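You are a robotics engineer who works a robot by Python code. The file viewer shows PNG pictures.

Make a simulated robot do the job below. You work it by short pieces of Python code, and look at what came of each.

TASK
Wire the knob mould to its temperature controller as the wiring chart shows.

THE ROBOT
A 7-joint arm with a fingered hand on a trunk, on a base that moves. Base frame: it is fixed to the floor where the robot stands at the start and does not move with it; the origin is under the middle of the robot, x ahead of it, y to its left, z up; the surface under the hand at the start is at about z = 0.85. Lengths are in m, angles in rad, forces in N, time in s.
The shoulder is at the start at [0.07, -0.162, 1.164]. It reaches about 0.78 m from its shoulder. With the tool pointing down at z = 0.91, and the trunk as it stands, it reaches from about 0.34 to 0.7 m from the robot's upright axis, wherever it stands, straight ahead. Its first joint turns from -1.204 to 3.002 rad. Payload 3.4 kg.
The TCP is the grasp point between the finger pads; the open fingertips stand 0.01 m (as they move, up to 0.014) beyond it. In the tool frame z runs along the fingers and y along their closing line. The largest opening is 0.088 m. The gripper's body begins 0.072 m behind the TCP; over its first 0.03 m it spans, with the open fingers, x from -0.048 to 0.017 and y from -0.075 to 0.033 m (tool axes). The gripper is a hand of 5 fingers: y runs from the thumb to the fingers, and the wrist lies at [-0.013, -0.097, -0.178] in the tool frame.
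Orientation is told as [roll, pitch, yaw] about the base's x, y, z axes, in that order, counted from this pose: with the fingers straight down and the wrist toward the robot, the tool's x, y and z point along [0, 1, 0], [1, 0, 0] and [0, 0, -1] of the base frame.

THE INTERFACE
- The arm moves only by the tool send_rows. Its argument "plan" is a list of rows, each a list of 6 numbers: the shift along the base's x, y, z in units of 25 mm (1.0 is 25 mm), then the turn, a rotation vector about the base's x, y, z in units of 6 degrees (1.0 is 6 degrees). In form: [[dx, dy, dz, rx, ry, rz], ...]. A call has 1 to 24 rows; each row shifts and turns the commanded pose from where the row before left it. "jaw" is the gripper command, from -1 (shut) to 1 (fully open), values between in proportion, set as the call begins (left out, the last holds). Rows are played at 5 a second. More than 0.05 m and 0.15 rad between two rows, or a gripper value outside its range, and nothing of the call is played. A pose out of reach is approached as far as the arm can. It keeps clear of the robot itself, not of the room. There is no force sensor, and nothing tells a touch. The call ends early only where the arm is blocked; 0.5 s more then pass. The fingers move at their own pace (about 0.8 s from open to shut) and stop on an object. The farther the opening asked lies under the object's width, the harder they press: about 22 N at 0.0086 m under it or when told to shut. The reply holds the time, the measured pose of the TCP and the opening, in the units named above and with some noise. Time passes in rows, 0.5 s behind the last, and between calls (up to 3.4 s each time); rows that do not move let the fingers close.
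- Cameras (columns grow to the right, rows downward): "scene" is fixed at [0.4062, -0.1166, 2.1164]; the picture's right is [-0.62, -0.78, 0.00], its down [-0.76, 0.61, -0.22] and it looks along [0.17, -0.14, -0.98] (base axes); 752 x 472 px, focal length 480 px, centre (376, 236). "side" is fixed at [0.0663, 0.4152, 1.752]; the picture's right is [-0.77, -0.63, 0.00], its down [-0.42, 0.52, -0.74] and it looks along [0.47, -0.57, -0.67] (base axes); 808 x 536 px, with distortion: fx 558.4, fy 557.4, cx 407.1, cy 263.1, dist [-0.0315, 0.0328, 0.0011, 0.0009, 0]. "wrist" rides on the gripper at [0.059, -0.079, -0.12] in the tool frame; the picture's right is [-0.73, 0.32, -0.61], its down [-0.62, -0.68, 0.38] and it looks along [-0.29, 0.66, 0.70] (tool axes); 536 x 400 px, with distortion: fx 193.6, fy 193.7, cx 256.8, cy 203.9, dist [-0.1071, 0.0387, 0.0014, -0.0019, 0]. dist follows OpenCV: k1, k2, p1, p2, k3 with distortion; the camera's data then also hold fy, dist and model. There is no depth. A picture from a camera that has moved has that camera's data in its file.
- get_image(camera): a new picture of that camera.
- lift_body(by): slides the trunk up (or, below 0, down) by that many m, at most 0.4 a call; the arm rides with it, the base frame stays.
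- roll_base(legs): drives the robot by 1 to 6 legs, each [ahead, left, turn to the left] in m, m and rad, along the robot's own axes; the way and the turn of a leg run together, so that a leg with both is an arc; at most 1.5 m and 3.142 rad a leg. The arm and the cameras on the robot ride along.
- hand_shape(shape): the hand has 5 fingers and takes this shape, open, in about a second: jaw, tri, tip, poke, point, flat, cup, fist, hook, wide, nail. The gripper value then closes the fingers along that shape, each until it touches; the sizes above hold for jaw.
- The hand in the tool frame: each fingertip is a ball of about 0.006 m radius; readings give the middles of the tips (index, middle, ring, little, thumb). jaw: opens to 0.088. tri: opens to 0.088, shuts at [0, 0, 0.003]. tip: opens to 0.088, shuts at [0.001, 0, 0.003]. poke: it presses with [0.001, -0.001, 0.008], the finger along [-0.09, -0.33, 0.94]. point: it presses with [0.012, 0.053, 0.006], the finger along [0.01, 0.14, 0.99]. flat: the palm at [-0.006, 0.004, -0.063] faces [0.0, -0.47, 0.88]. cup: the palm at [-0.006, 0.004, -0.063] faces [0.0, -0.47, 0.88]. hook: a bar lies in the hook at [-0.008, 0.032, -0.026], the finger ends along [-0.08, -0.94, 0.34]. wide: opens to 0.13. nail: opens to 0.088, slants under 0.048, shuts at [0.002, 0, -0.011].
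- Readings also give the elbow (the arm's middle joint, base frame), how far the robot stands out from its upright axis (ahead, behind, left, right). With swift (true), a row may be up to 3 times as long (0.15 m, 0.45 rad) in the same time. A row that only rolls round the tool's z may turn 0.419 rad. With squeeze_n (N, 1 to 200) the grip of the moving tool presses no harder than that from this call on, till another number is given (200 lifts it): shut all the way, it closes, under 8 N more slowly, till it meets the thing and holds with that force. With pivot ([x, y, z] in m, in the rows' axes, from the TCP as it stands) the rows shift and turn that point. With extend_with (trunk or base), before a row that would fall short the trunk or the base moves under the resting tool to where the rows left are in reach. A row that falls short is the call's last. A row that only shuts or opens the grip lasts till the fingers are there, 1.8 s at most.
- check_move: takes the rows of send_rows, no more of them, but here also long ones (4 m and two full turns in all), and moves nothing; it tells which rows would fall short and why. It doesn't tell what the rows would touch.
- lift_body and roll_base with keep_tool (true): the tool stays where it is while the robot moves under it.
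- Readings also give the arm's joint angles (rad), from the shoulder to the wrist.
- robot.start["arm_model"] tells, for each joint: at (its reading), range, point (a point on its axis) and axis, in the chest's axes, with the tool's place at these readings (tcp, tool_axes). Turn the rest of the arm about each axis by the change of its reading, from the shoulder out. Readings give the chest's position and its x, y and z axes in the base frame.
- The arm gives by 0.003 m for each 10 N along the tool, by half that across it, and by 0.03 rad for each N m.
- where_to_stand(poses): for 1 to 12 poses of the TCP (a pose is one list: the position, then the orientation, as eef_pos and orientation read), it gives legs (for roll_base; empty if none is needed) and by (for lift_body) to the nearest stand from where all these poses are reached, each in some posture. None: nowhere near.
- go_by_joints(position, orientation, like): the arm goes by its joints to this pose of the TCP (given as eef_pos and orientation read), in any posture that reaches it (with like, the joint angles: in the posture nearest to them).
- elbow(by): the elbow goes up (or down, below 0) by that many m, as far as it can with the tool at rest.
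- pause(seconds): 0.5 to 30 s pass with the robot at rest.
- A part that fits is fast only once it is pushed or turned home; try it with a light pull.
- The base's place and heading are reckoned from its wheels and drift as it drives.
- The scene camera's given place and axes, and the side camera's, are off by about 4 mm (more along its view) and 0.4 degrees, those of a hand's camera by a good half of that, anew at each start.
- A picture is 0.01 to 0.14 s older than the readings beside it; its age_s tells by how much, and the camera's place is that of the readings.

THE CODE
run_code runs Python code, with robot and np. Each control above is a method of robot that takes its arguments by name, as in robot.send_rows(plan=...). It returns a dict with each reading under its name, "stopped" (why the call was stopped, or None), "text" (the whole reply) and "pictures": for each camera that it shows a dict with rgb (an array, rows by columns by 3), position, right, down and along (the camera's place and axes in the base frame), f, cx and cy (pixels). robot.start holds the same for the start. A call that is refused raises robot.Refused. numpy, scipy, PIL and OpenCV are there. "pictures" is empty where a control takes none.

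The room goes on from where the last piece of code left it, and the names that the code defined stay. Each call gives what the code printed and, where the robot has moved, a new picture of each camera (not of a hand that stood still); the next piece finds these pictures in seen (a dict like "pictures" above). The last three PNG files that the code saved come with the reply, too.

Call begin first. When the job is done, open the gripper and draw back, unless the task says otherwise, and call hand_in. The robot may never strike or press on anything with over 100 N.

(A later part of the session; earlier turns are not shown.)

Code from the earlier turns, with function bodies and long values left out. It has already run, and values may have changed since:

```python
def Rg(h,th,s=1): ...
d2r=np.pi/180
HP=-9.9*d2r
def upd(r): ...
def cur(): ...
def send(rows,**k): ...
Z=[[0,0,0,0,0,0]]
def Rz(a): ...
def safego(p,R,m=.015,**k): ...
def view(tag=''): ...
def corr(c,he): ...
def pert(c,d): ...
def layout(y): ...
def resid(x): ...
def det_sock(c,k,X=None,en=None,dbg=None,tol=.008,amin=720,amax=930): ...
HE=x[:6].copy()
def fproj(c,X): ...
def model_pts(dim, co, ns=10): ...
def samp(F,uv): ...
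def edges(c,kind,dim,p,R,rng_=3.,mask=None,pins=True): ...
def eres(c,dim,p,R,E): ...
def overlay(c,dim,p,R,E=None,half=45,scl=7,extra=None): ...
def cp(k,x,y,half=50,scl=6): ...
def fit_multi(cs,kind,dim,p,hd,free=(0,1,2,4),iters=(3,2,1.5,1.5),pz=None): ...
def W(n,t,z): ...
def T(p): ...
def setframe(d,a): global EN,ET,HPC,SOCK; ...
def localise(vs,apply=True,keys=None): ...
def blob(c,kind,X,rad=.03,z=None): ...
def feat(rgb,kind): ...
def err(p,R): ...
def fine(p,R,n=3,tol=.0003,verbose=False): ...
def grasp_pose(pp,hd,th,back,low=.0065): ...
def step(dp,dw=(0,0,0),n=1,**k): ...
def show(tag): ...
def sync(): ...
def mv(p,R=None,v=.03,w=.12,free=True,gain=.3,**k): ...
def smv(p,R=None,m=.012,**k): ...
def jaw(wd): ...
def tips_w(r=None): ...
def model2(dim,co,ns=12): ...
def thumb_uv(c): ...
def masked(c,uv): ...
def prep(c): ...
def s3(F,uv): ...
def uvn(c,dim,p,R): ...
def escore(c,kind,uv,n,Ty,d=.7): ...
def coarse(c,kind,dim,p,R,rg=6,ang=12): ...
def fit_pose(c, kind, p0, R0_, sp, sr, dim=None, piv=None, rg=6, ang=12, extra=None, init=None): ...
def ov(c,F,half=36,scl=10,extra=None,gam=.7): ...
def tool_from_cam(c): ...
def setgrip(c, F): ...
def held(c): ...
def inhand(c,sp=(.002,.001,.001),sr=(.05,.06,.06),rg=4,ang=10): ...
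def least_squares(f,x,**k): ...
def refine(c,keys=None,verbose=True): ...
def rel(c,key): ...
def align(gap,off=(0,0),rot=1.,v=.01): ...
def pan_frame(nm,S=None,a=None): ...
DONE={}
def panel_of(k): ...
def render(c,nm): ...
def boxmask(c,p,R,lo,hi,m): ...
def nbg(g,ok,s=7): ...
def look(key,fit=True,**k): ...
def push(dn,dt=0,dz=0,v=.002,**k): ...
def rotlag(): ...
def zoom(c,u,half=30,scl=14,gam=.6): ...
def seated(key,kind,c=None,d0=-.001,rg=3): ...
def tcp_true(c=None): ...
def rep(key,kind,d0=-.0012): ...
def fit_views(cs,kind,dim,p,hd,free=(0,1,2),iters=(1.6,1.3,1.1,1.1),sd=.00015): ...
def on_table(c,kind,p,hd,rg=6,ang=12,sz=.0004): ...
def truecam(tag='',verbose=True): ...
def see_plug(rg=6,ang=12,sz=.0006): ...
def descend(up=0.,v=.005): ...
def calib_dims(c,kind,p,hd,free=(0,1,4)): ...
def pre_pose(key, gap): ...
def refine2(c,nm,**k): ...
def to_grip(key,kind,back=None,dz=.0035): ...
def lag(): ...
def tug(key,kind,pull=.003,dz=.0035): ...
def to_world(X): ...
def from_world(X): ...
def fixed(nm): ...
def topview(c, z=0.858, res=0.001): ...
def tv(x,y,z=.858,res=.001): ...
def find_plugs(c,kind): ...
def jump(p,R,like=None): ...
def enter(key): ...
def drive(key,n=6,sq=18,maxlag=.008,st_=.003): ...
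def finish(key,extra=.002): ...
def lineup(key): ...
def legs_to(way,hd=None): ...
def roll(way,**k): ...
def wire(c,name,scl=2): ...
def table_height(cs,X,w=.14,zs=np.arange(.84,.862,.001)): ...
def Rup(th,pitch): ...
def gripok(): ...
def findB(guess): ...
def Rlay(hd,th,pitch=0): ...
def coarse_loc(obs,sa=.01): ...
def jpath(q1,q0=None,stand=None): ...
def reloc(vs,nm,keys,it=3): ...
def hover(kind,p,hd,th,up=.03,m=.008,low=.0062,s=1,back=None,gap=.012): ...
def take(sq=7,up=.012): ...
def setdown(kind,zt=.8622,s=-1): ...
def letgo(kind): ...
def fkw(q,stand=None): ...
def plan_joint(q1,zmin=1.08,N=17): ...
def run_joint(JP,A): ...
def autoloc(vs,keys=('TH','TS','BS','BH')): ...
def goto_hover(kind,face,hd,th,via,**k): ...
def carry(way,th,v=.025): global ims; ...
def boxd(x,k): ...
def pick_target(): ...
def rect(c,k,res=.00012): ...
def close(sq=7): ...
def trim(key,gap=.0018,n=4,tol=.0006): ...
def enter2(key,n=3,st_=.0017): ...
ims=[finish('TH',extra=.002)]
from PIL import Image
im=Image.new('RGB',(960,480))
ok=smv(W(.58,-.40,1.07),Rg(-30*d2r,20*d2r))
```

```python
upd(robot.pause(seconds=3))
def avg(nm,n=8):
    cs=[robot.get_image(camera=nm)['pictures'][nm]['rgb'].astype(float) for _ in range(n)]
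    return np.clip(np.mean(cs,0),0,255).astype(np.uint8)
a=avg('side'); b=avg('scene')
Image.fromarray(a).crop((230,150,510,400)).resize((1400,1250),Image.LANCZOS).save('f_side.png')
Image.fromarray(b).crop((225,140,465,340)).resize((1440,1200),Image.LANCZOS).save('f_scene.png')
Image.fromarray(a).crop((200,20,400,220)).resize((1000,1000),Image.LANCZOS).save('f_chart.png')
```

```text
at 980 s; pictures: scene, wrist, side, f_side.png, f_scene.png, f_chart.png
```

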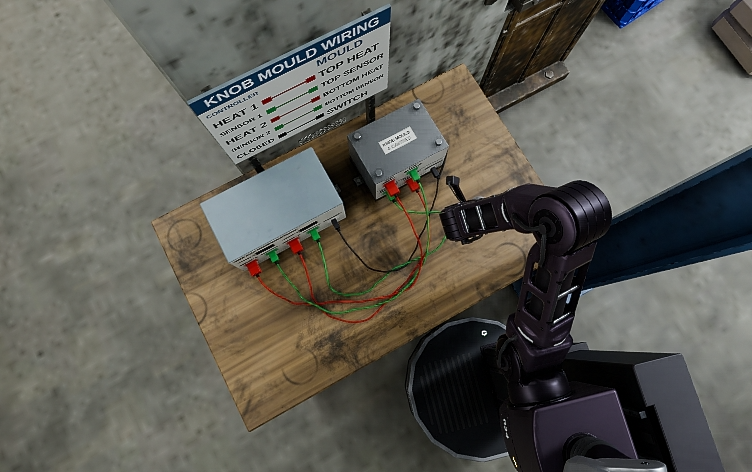

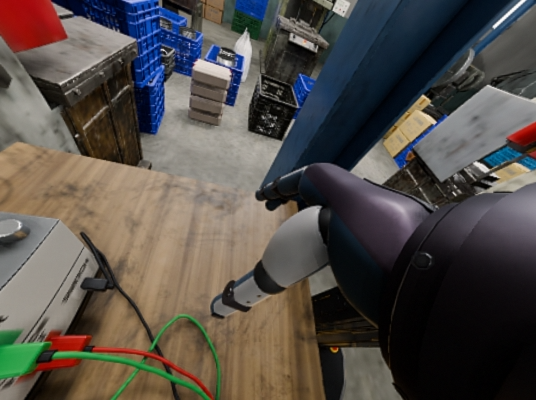

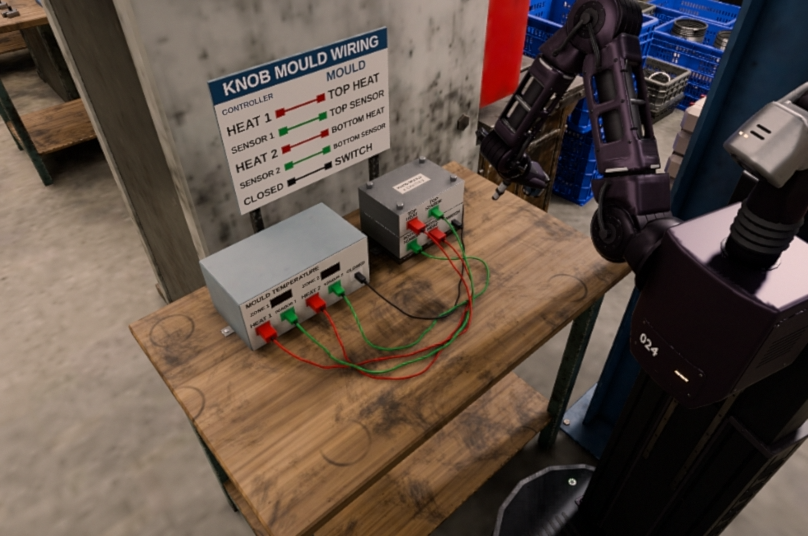

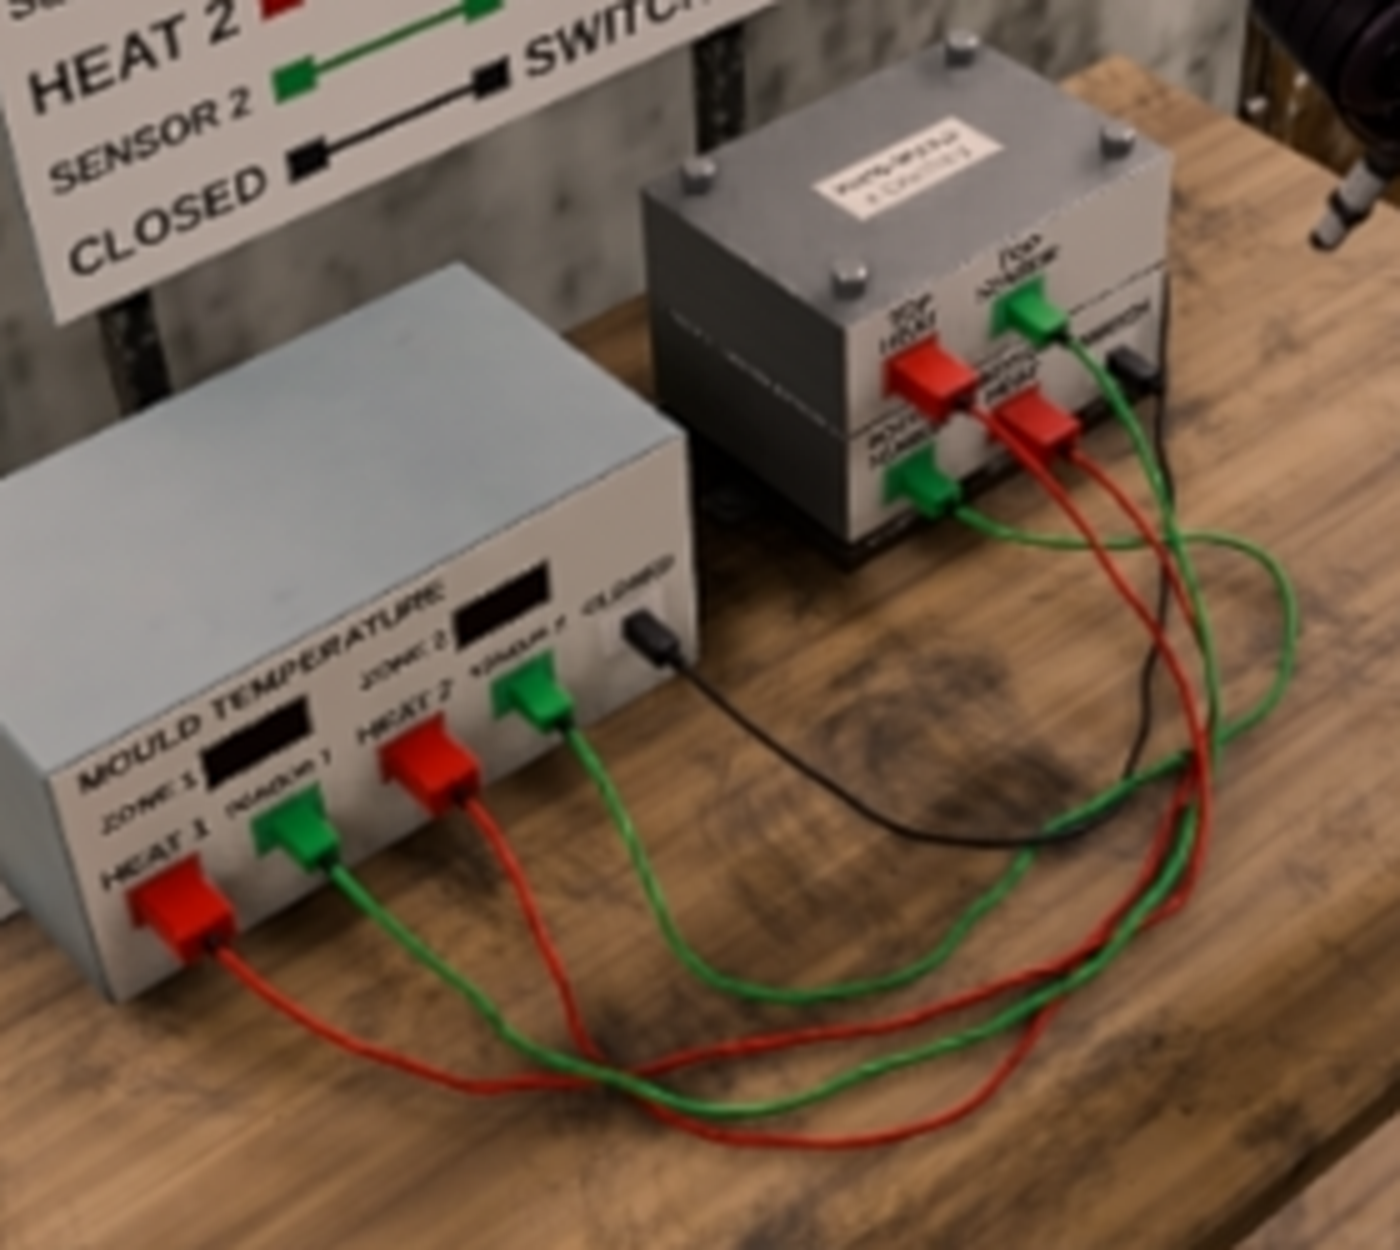

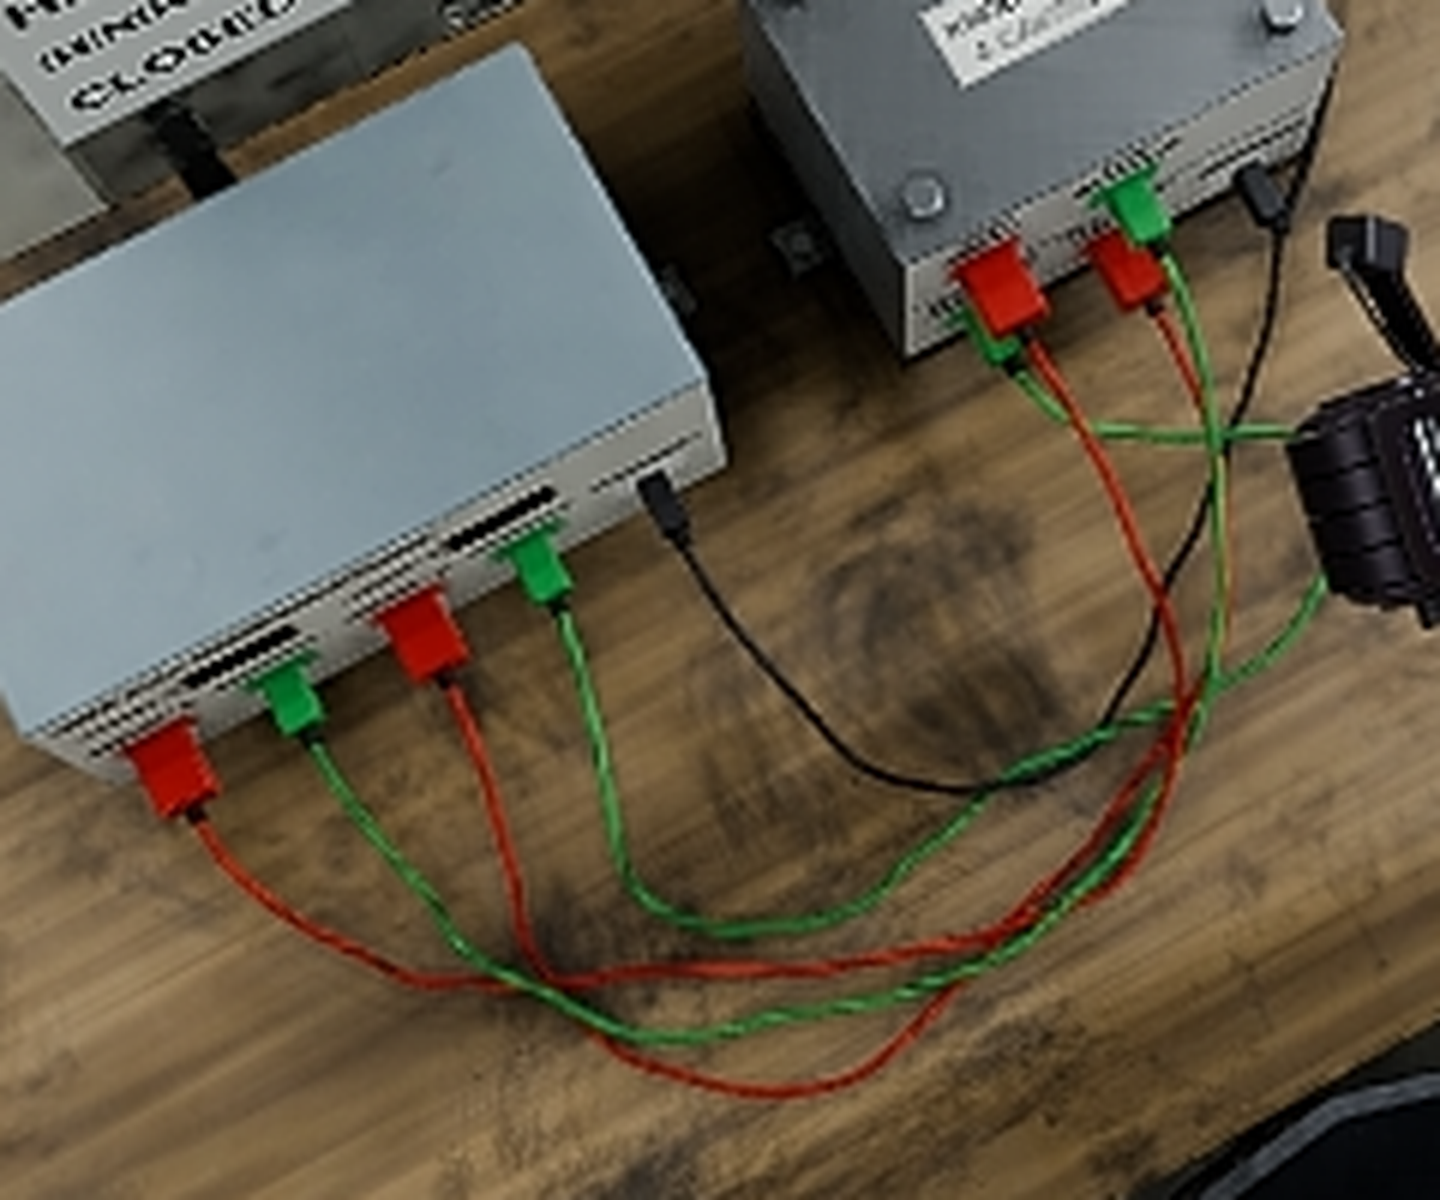

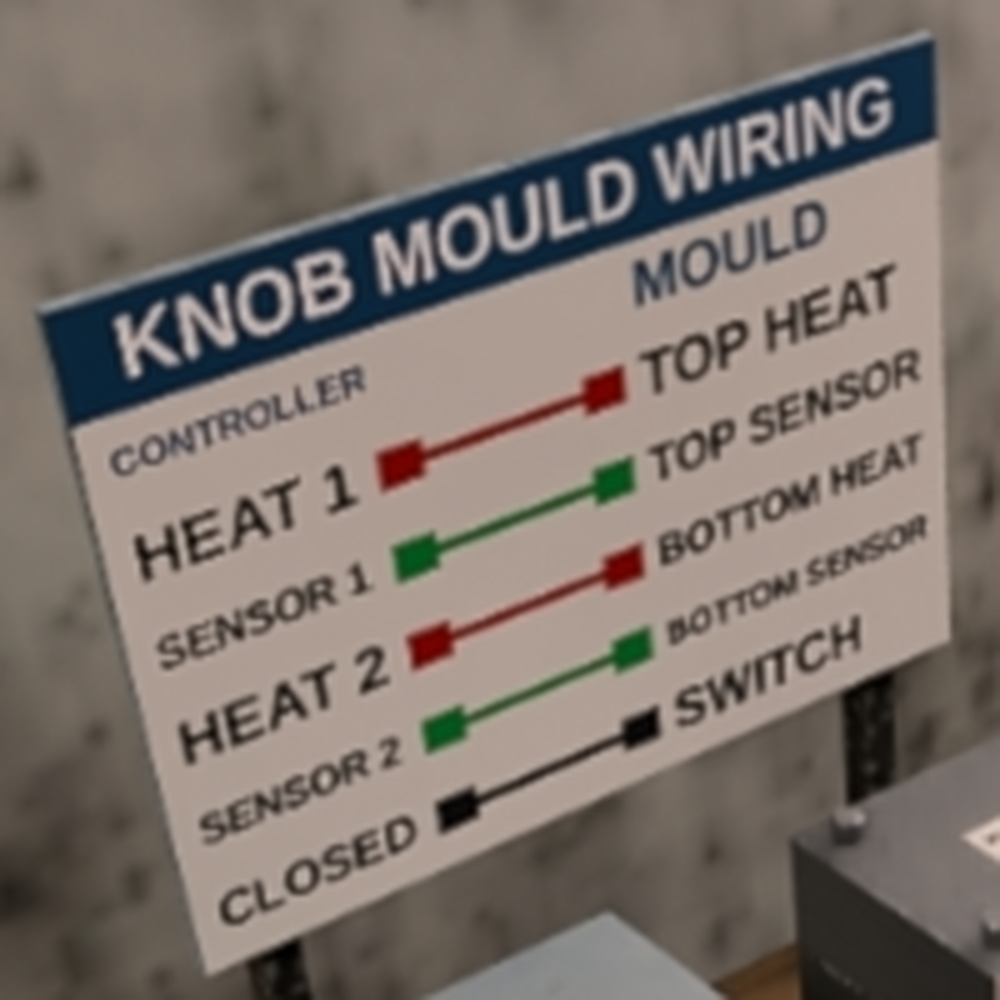

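```python
c=fixed('scene')
def gp(c,u,z):
    d=np.array(c['along'])+np.array(c['right'])*(u[0]-c['cx'])/c['f']+np.array(c['down'])*(u[1]-c['cy'])/c['f']
    p=np.array(c['position']);return p+d*(z-p[2])/d[2]
Q=Rz(HP)
for u in [(316.7,303.3),(391.7,296.7),(421.7,260)]:
    print(np.round(Q.T@gp(c,u,.858),3))
print(np.round(T(cur()[0]),3))
R=cur()[1]
print(np.round(T(cur()[0]+R@[.059,-.079,-.12]),3), np.round(Rz(HPC).T@R@[-.29,.66,.70],2))
for hd,th in [(-30,20),(0,20),(0,0),(30,0),(0,-15),(30,20),(60,20)]:
    R=Rg(hd*d2r,th*d2r);print(hd,th,np.round(Rz(HPC).T@R@[.059,-.079,-.12],3),np.round(Rz(HPC).T@R@[-.29,.66,.70],2))
```

```text
[0.578 0.049 0.858]
[ 0.5   -0.131  0.858]
[ 0.548 -0.248  0.858]
[ 0.579 -0.4    1.069]
[ 0.619 -0.331  1.202] [-0.26 -0.61 -0.76]
-30 20 [0.04  0.069 0.133] [-0.26 -0.61 -0.76]
0 20 [0.    0.08  0.133] [ 0.08 -0.66 -0.76]
0 0 [0.044 0.088 0.12 ] [-0.17 -0.7  -0.7 ]
30 0 [-0.006  0.098  0.12 ] [ 0.2  -0.69 -0.7 ]
0 -15 [0.073 0.093 0.101] [-0.34 -0.73 -0.6 ]
30 20 [-0.04   0.07   0.133] [ 0.4  -0.53 -0.76]
60 20 [-0.069  0.04   0.133] [ 0.61 -0.26 -0.76]
at 980 s; pictures: none, as the robot has not moved
```

```python
R=Rg(-30*d2r,20*d2r)
ok=smv(W(.53,-.10,1.06),R);print(ok)
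if ok:
    ok=smv(W(.50,-.10,.97),R);print(ok)
    c1=corr(view('x1'),HE)
    Image.fromarray(c1['rgb']).resize((1608,1200),Image.LANCZOS).save('x1.png')
print(np.round(T(cur()[0]),3))
```

```text
True
True
[ 0.501 -0.098  0.971]
at 984 s; pictures: scene, wrist, side, x1.png
```

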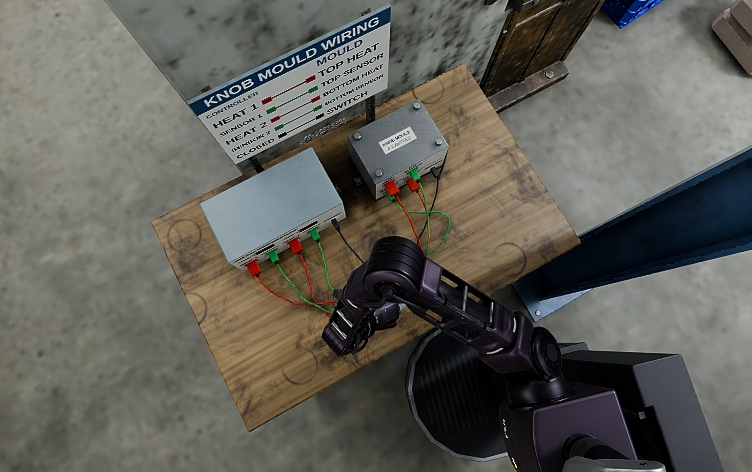

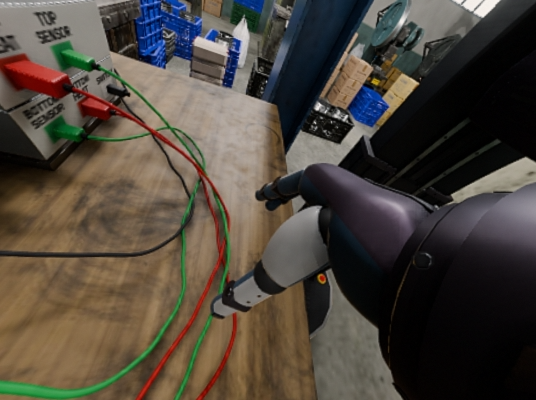

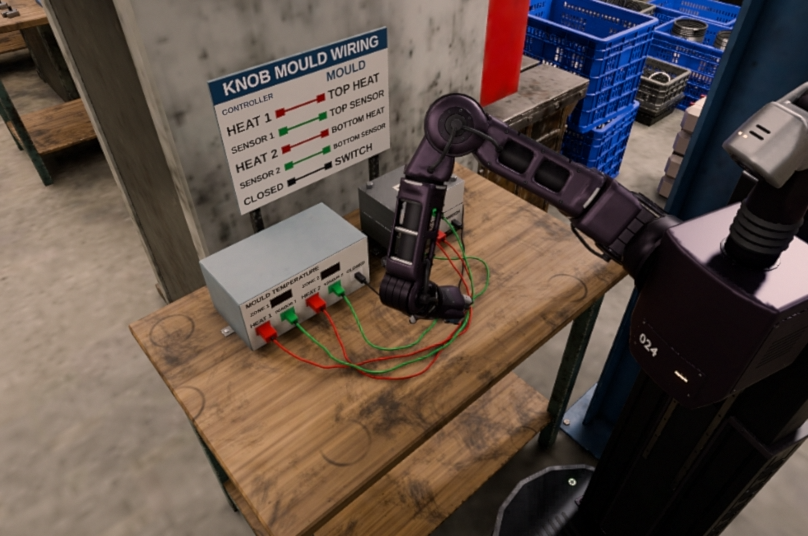

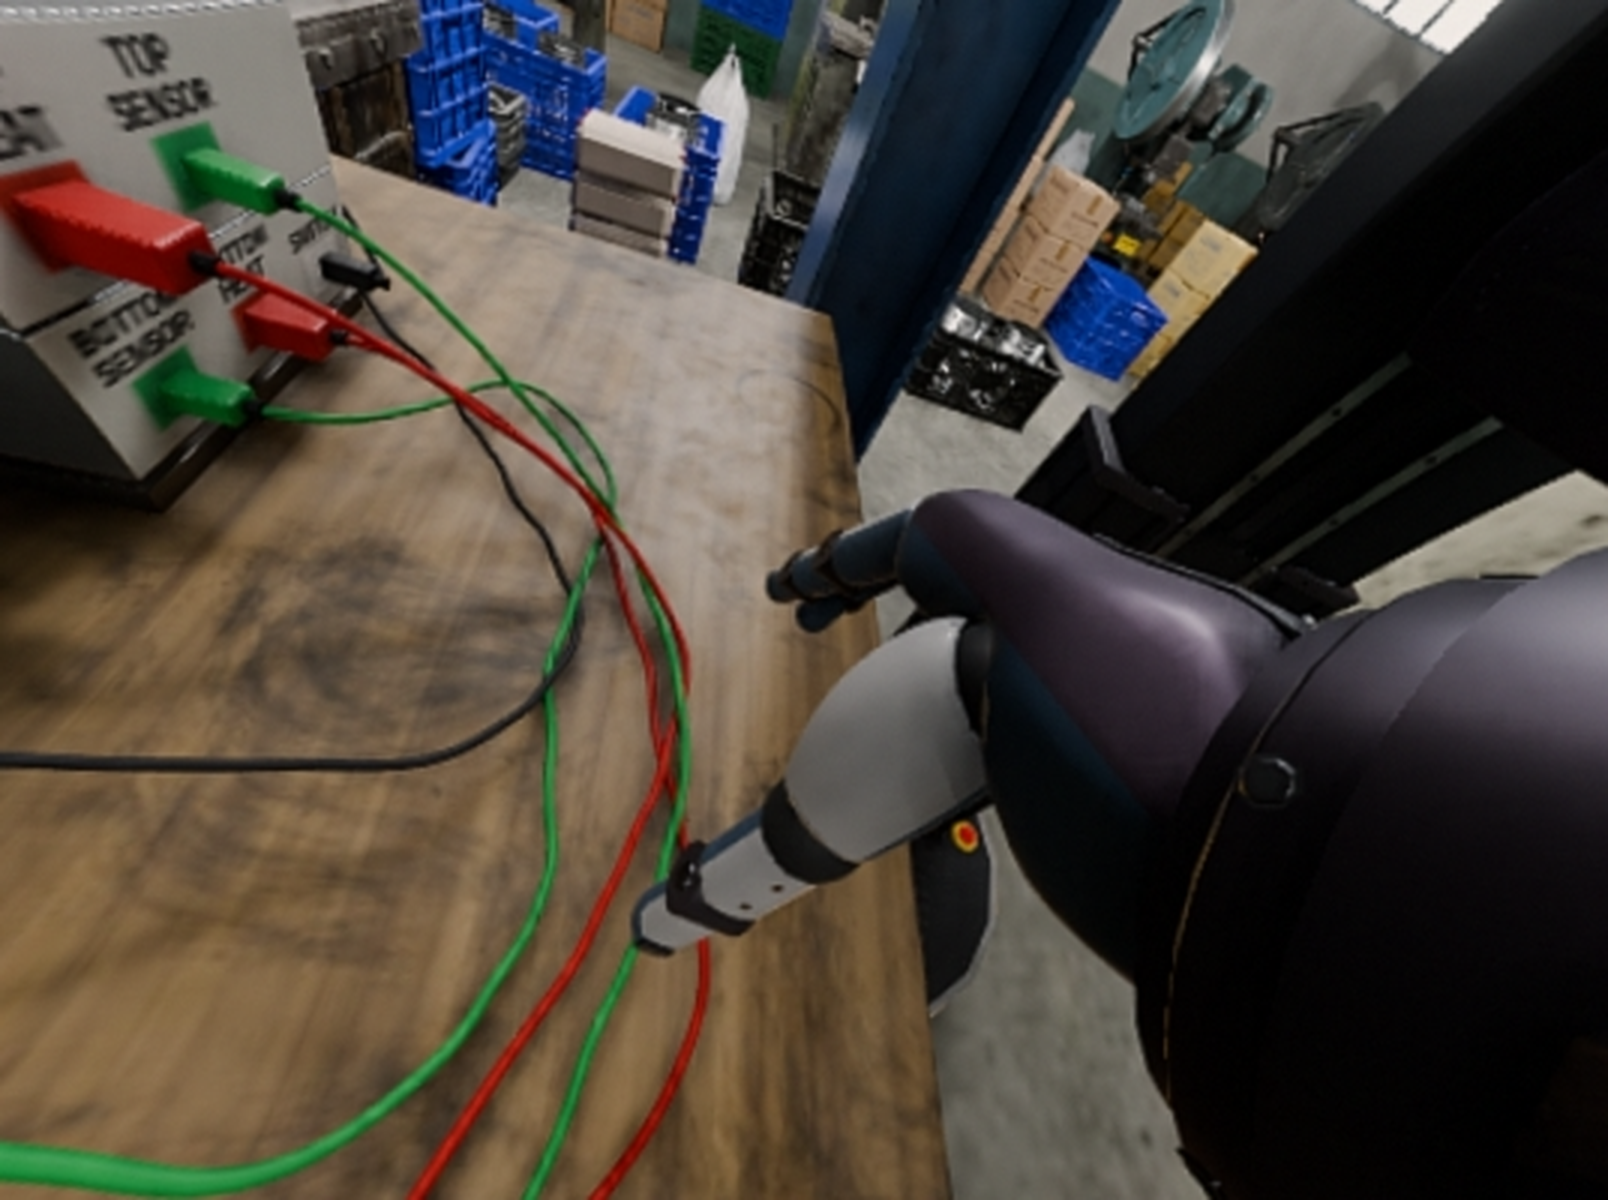

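```python
print(smv(W(.50,-.10,1.08),R))
print(smv(W(.48,-.38,1.10),R))
upd(robot.lift_body(by=.12)); sync()
r=upd(robot.pause(seconds=2))
print(r['text'][:600]); print(np.round(T(cur()[0]),3))
a2=avg('side',4)
Image.fromarray(a2).crop((230,150,510,400)).resize((1120,1000),Image.LANCZOS).save('f_side.png')
```

```text
True
would fall short: row 2, 3 (row 2: joint 4 at its end (1 is at the shoulder); short by 0.043 m and 0.0 rad; the last pose is in reach with the trunk moved by -0.15 m; with extend_with the robot looks for a place from which the rows are in reach)
False
t: 989.4
eef_pos: [0.4543, -0.1829, 1.1985]
orientation: [0.348, -0.005, -2.09]
width: 0.0825
shape: tri
fingertips: [[0.0069, 0.05, 0.0019], [-0.0069, 0.0491, 0.0026], [-0.0208, -0.0051, -0.0478], [-0.0313, -0.0065, -0.0523], [0.0005, -0.0515, 0.0014]]
joint angles: [-0.515, 2.56, 0.012, 2.056, -0.813, 1.419, 0.586]
elbow: [0.4126, -0.2427, 1.5506]
trunk travel left (down, up): [-0.829, 0.111]
robot x, y, heading: [0.0101, -0.2921, 1.121]
stands out: [0.455, 0.261, 0.261, 0.404]
chest position: [0.0183, -0.2982, 1.3414]
chest axes: [[0.4367, 0.8996, -0.0004], [-0.8996, 0.4367, 0.0019], [0.001
[ 0.501 -0.1    1.198]
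at 989 s; pictures: scene, wrist, side, f_side.png
```

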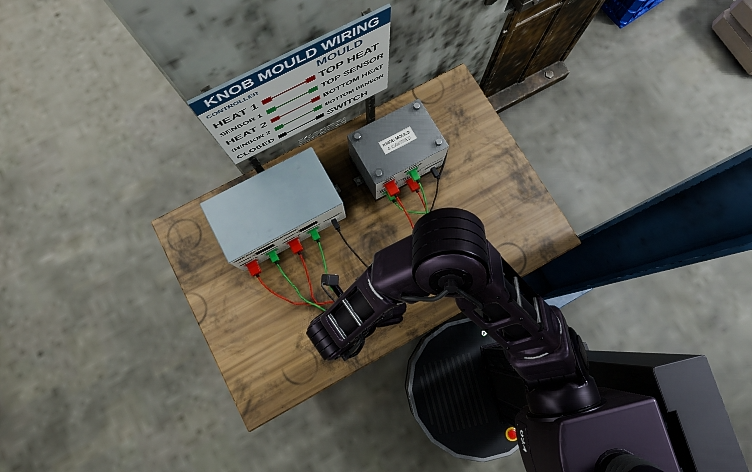

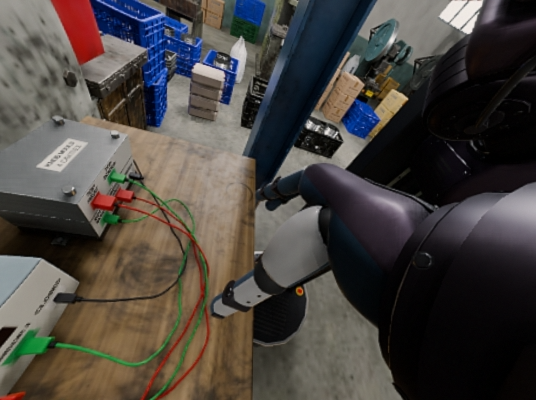

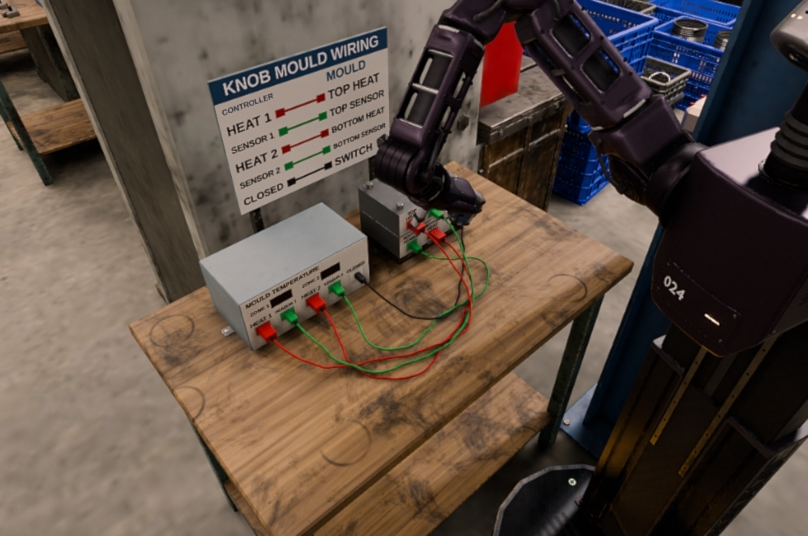

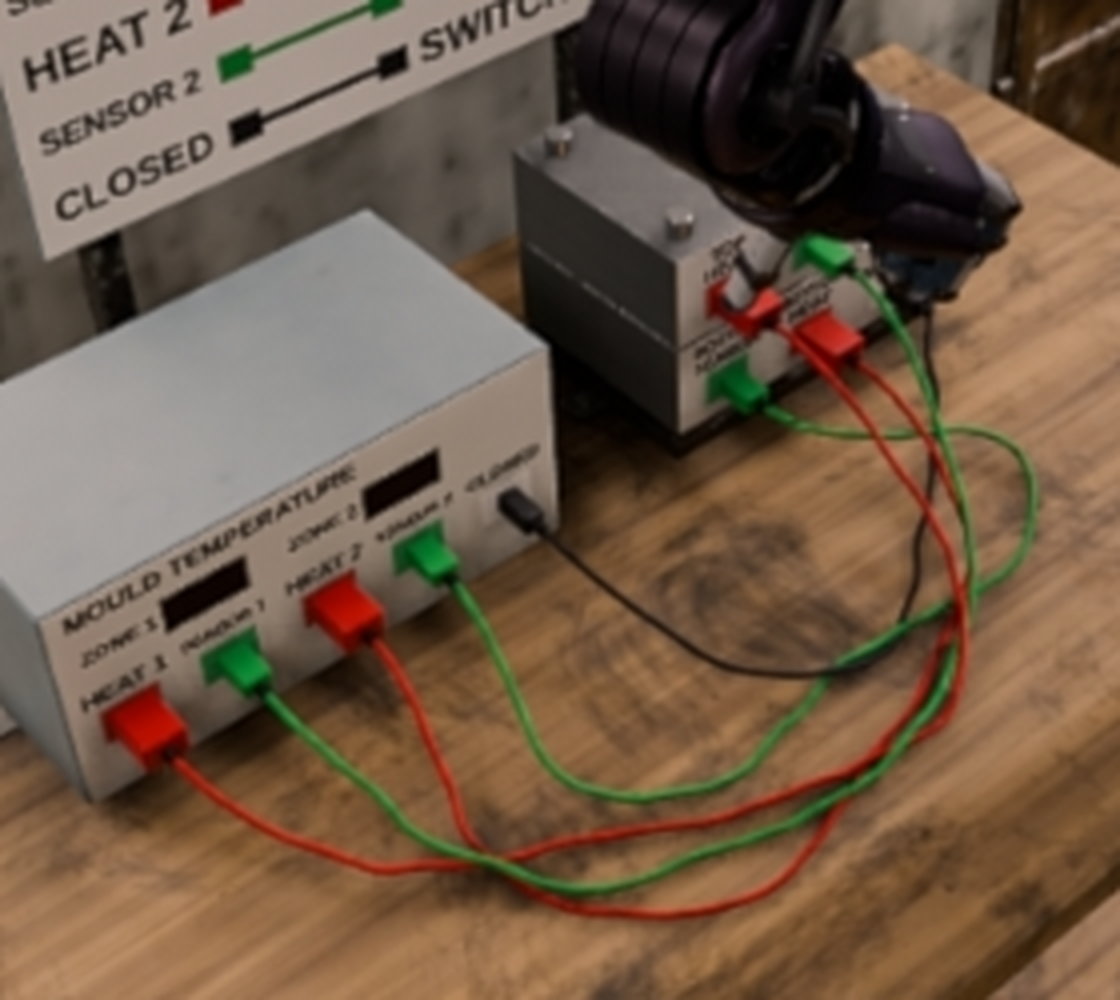

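Request:
hand_in()

```text
Handed in.
```

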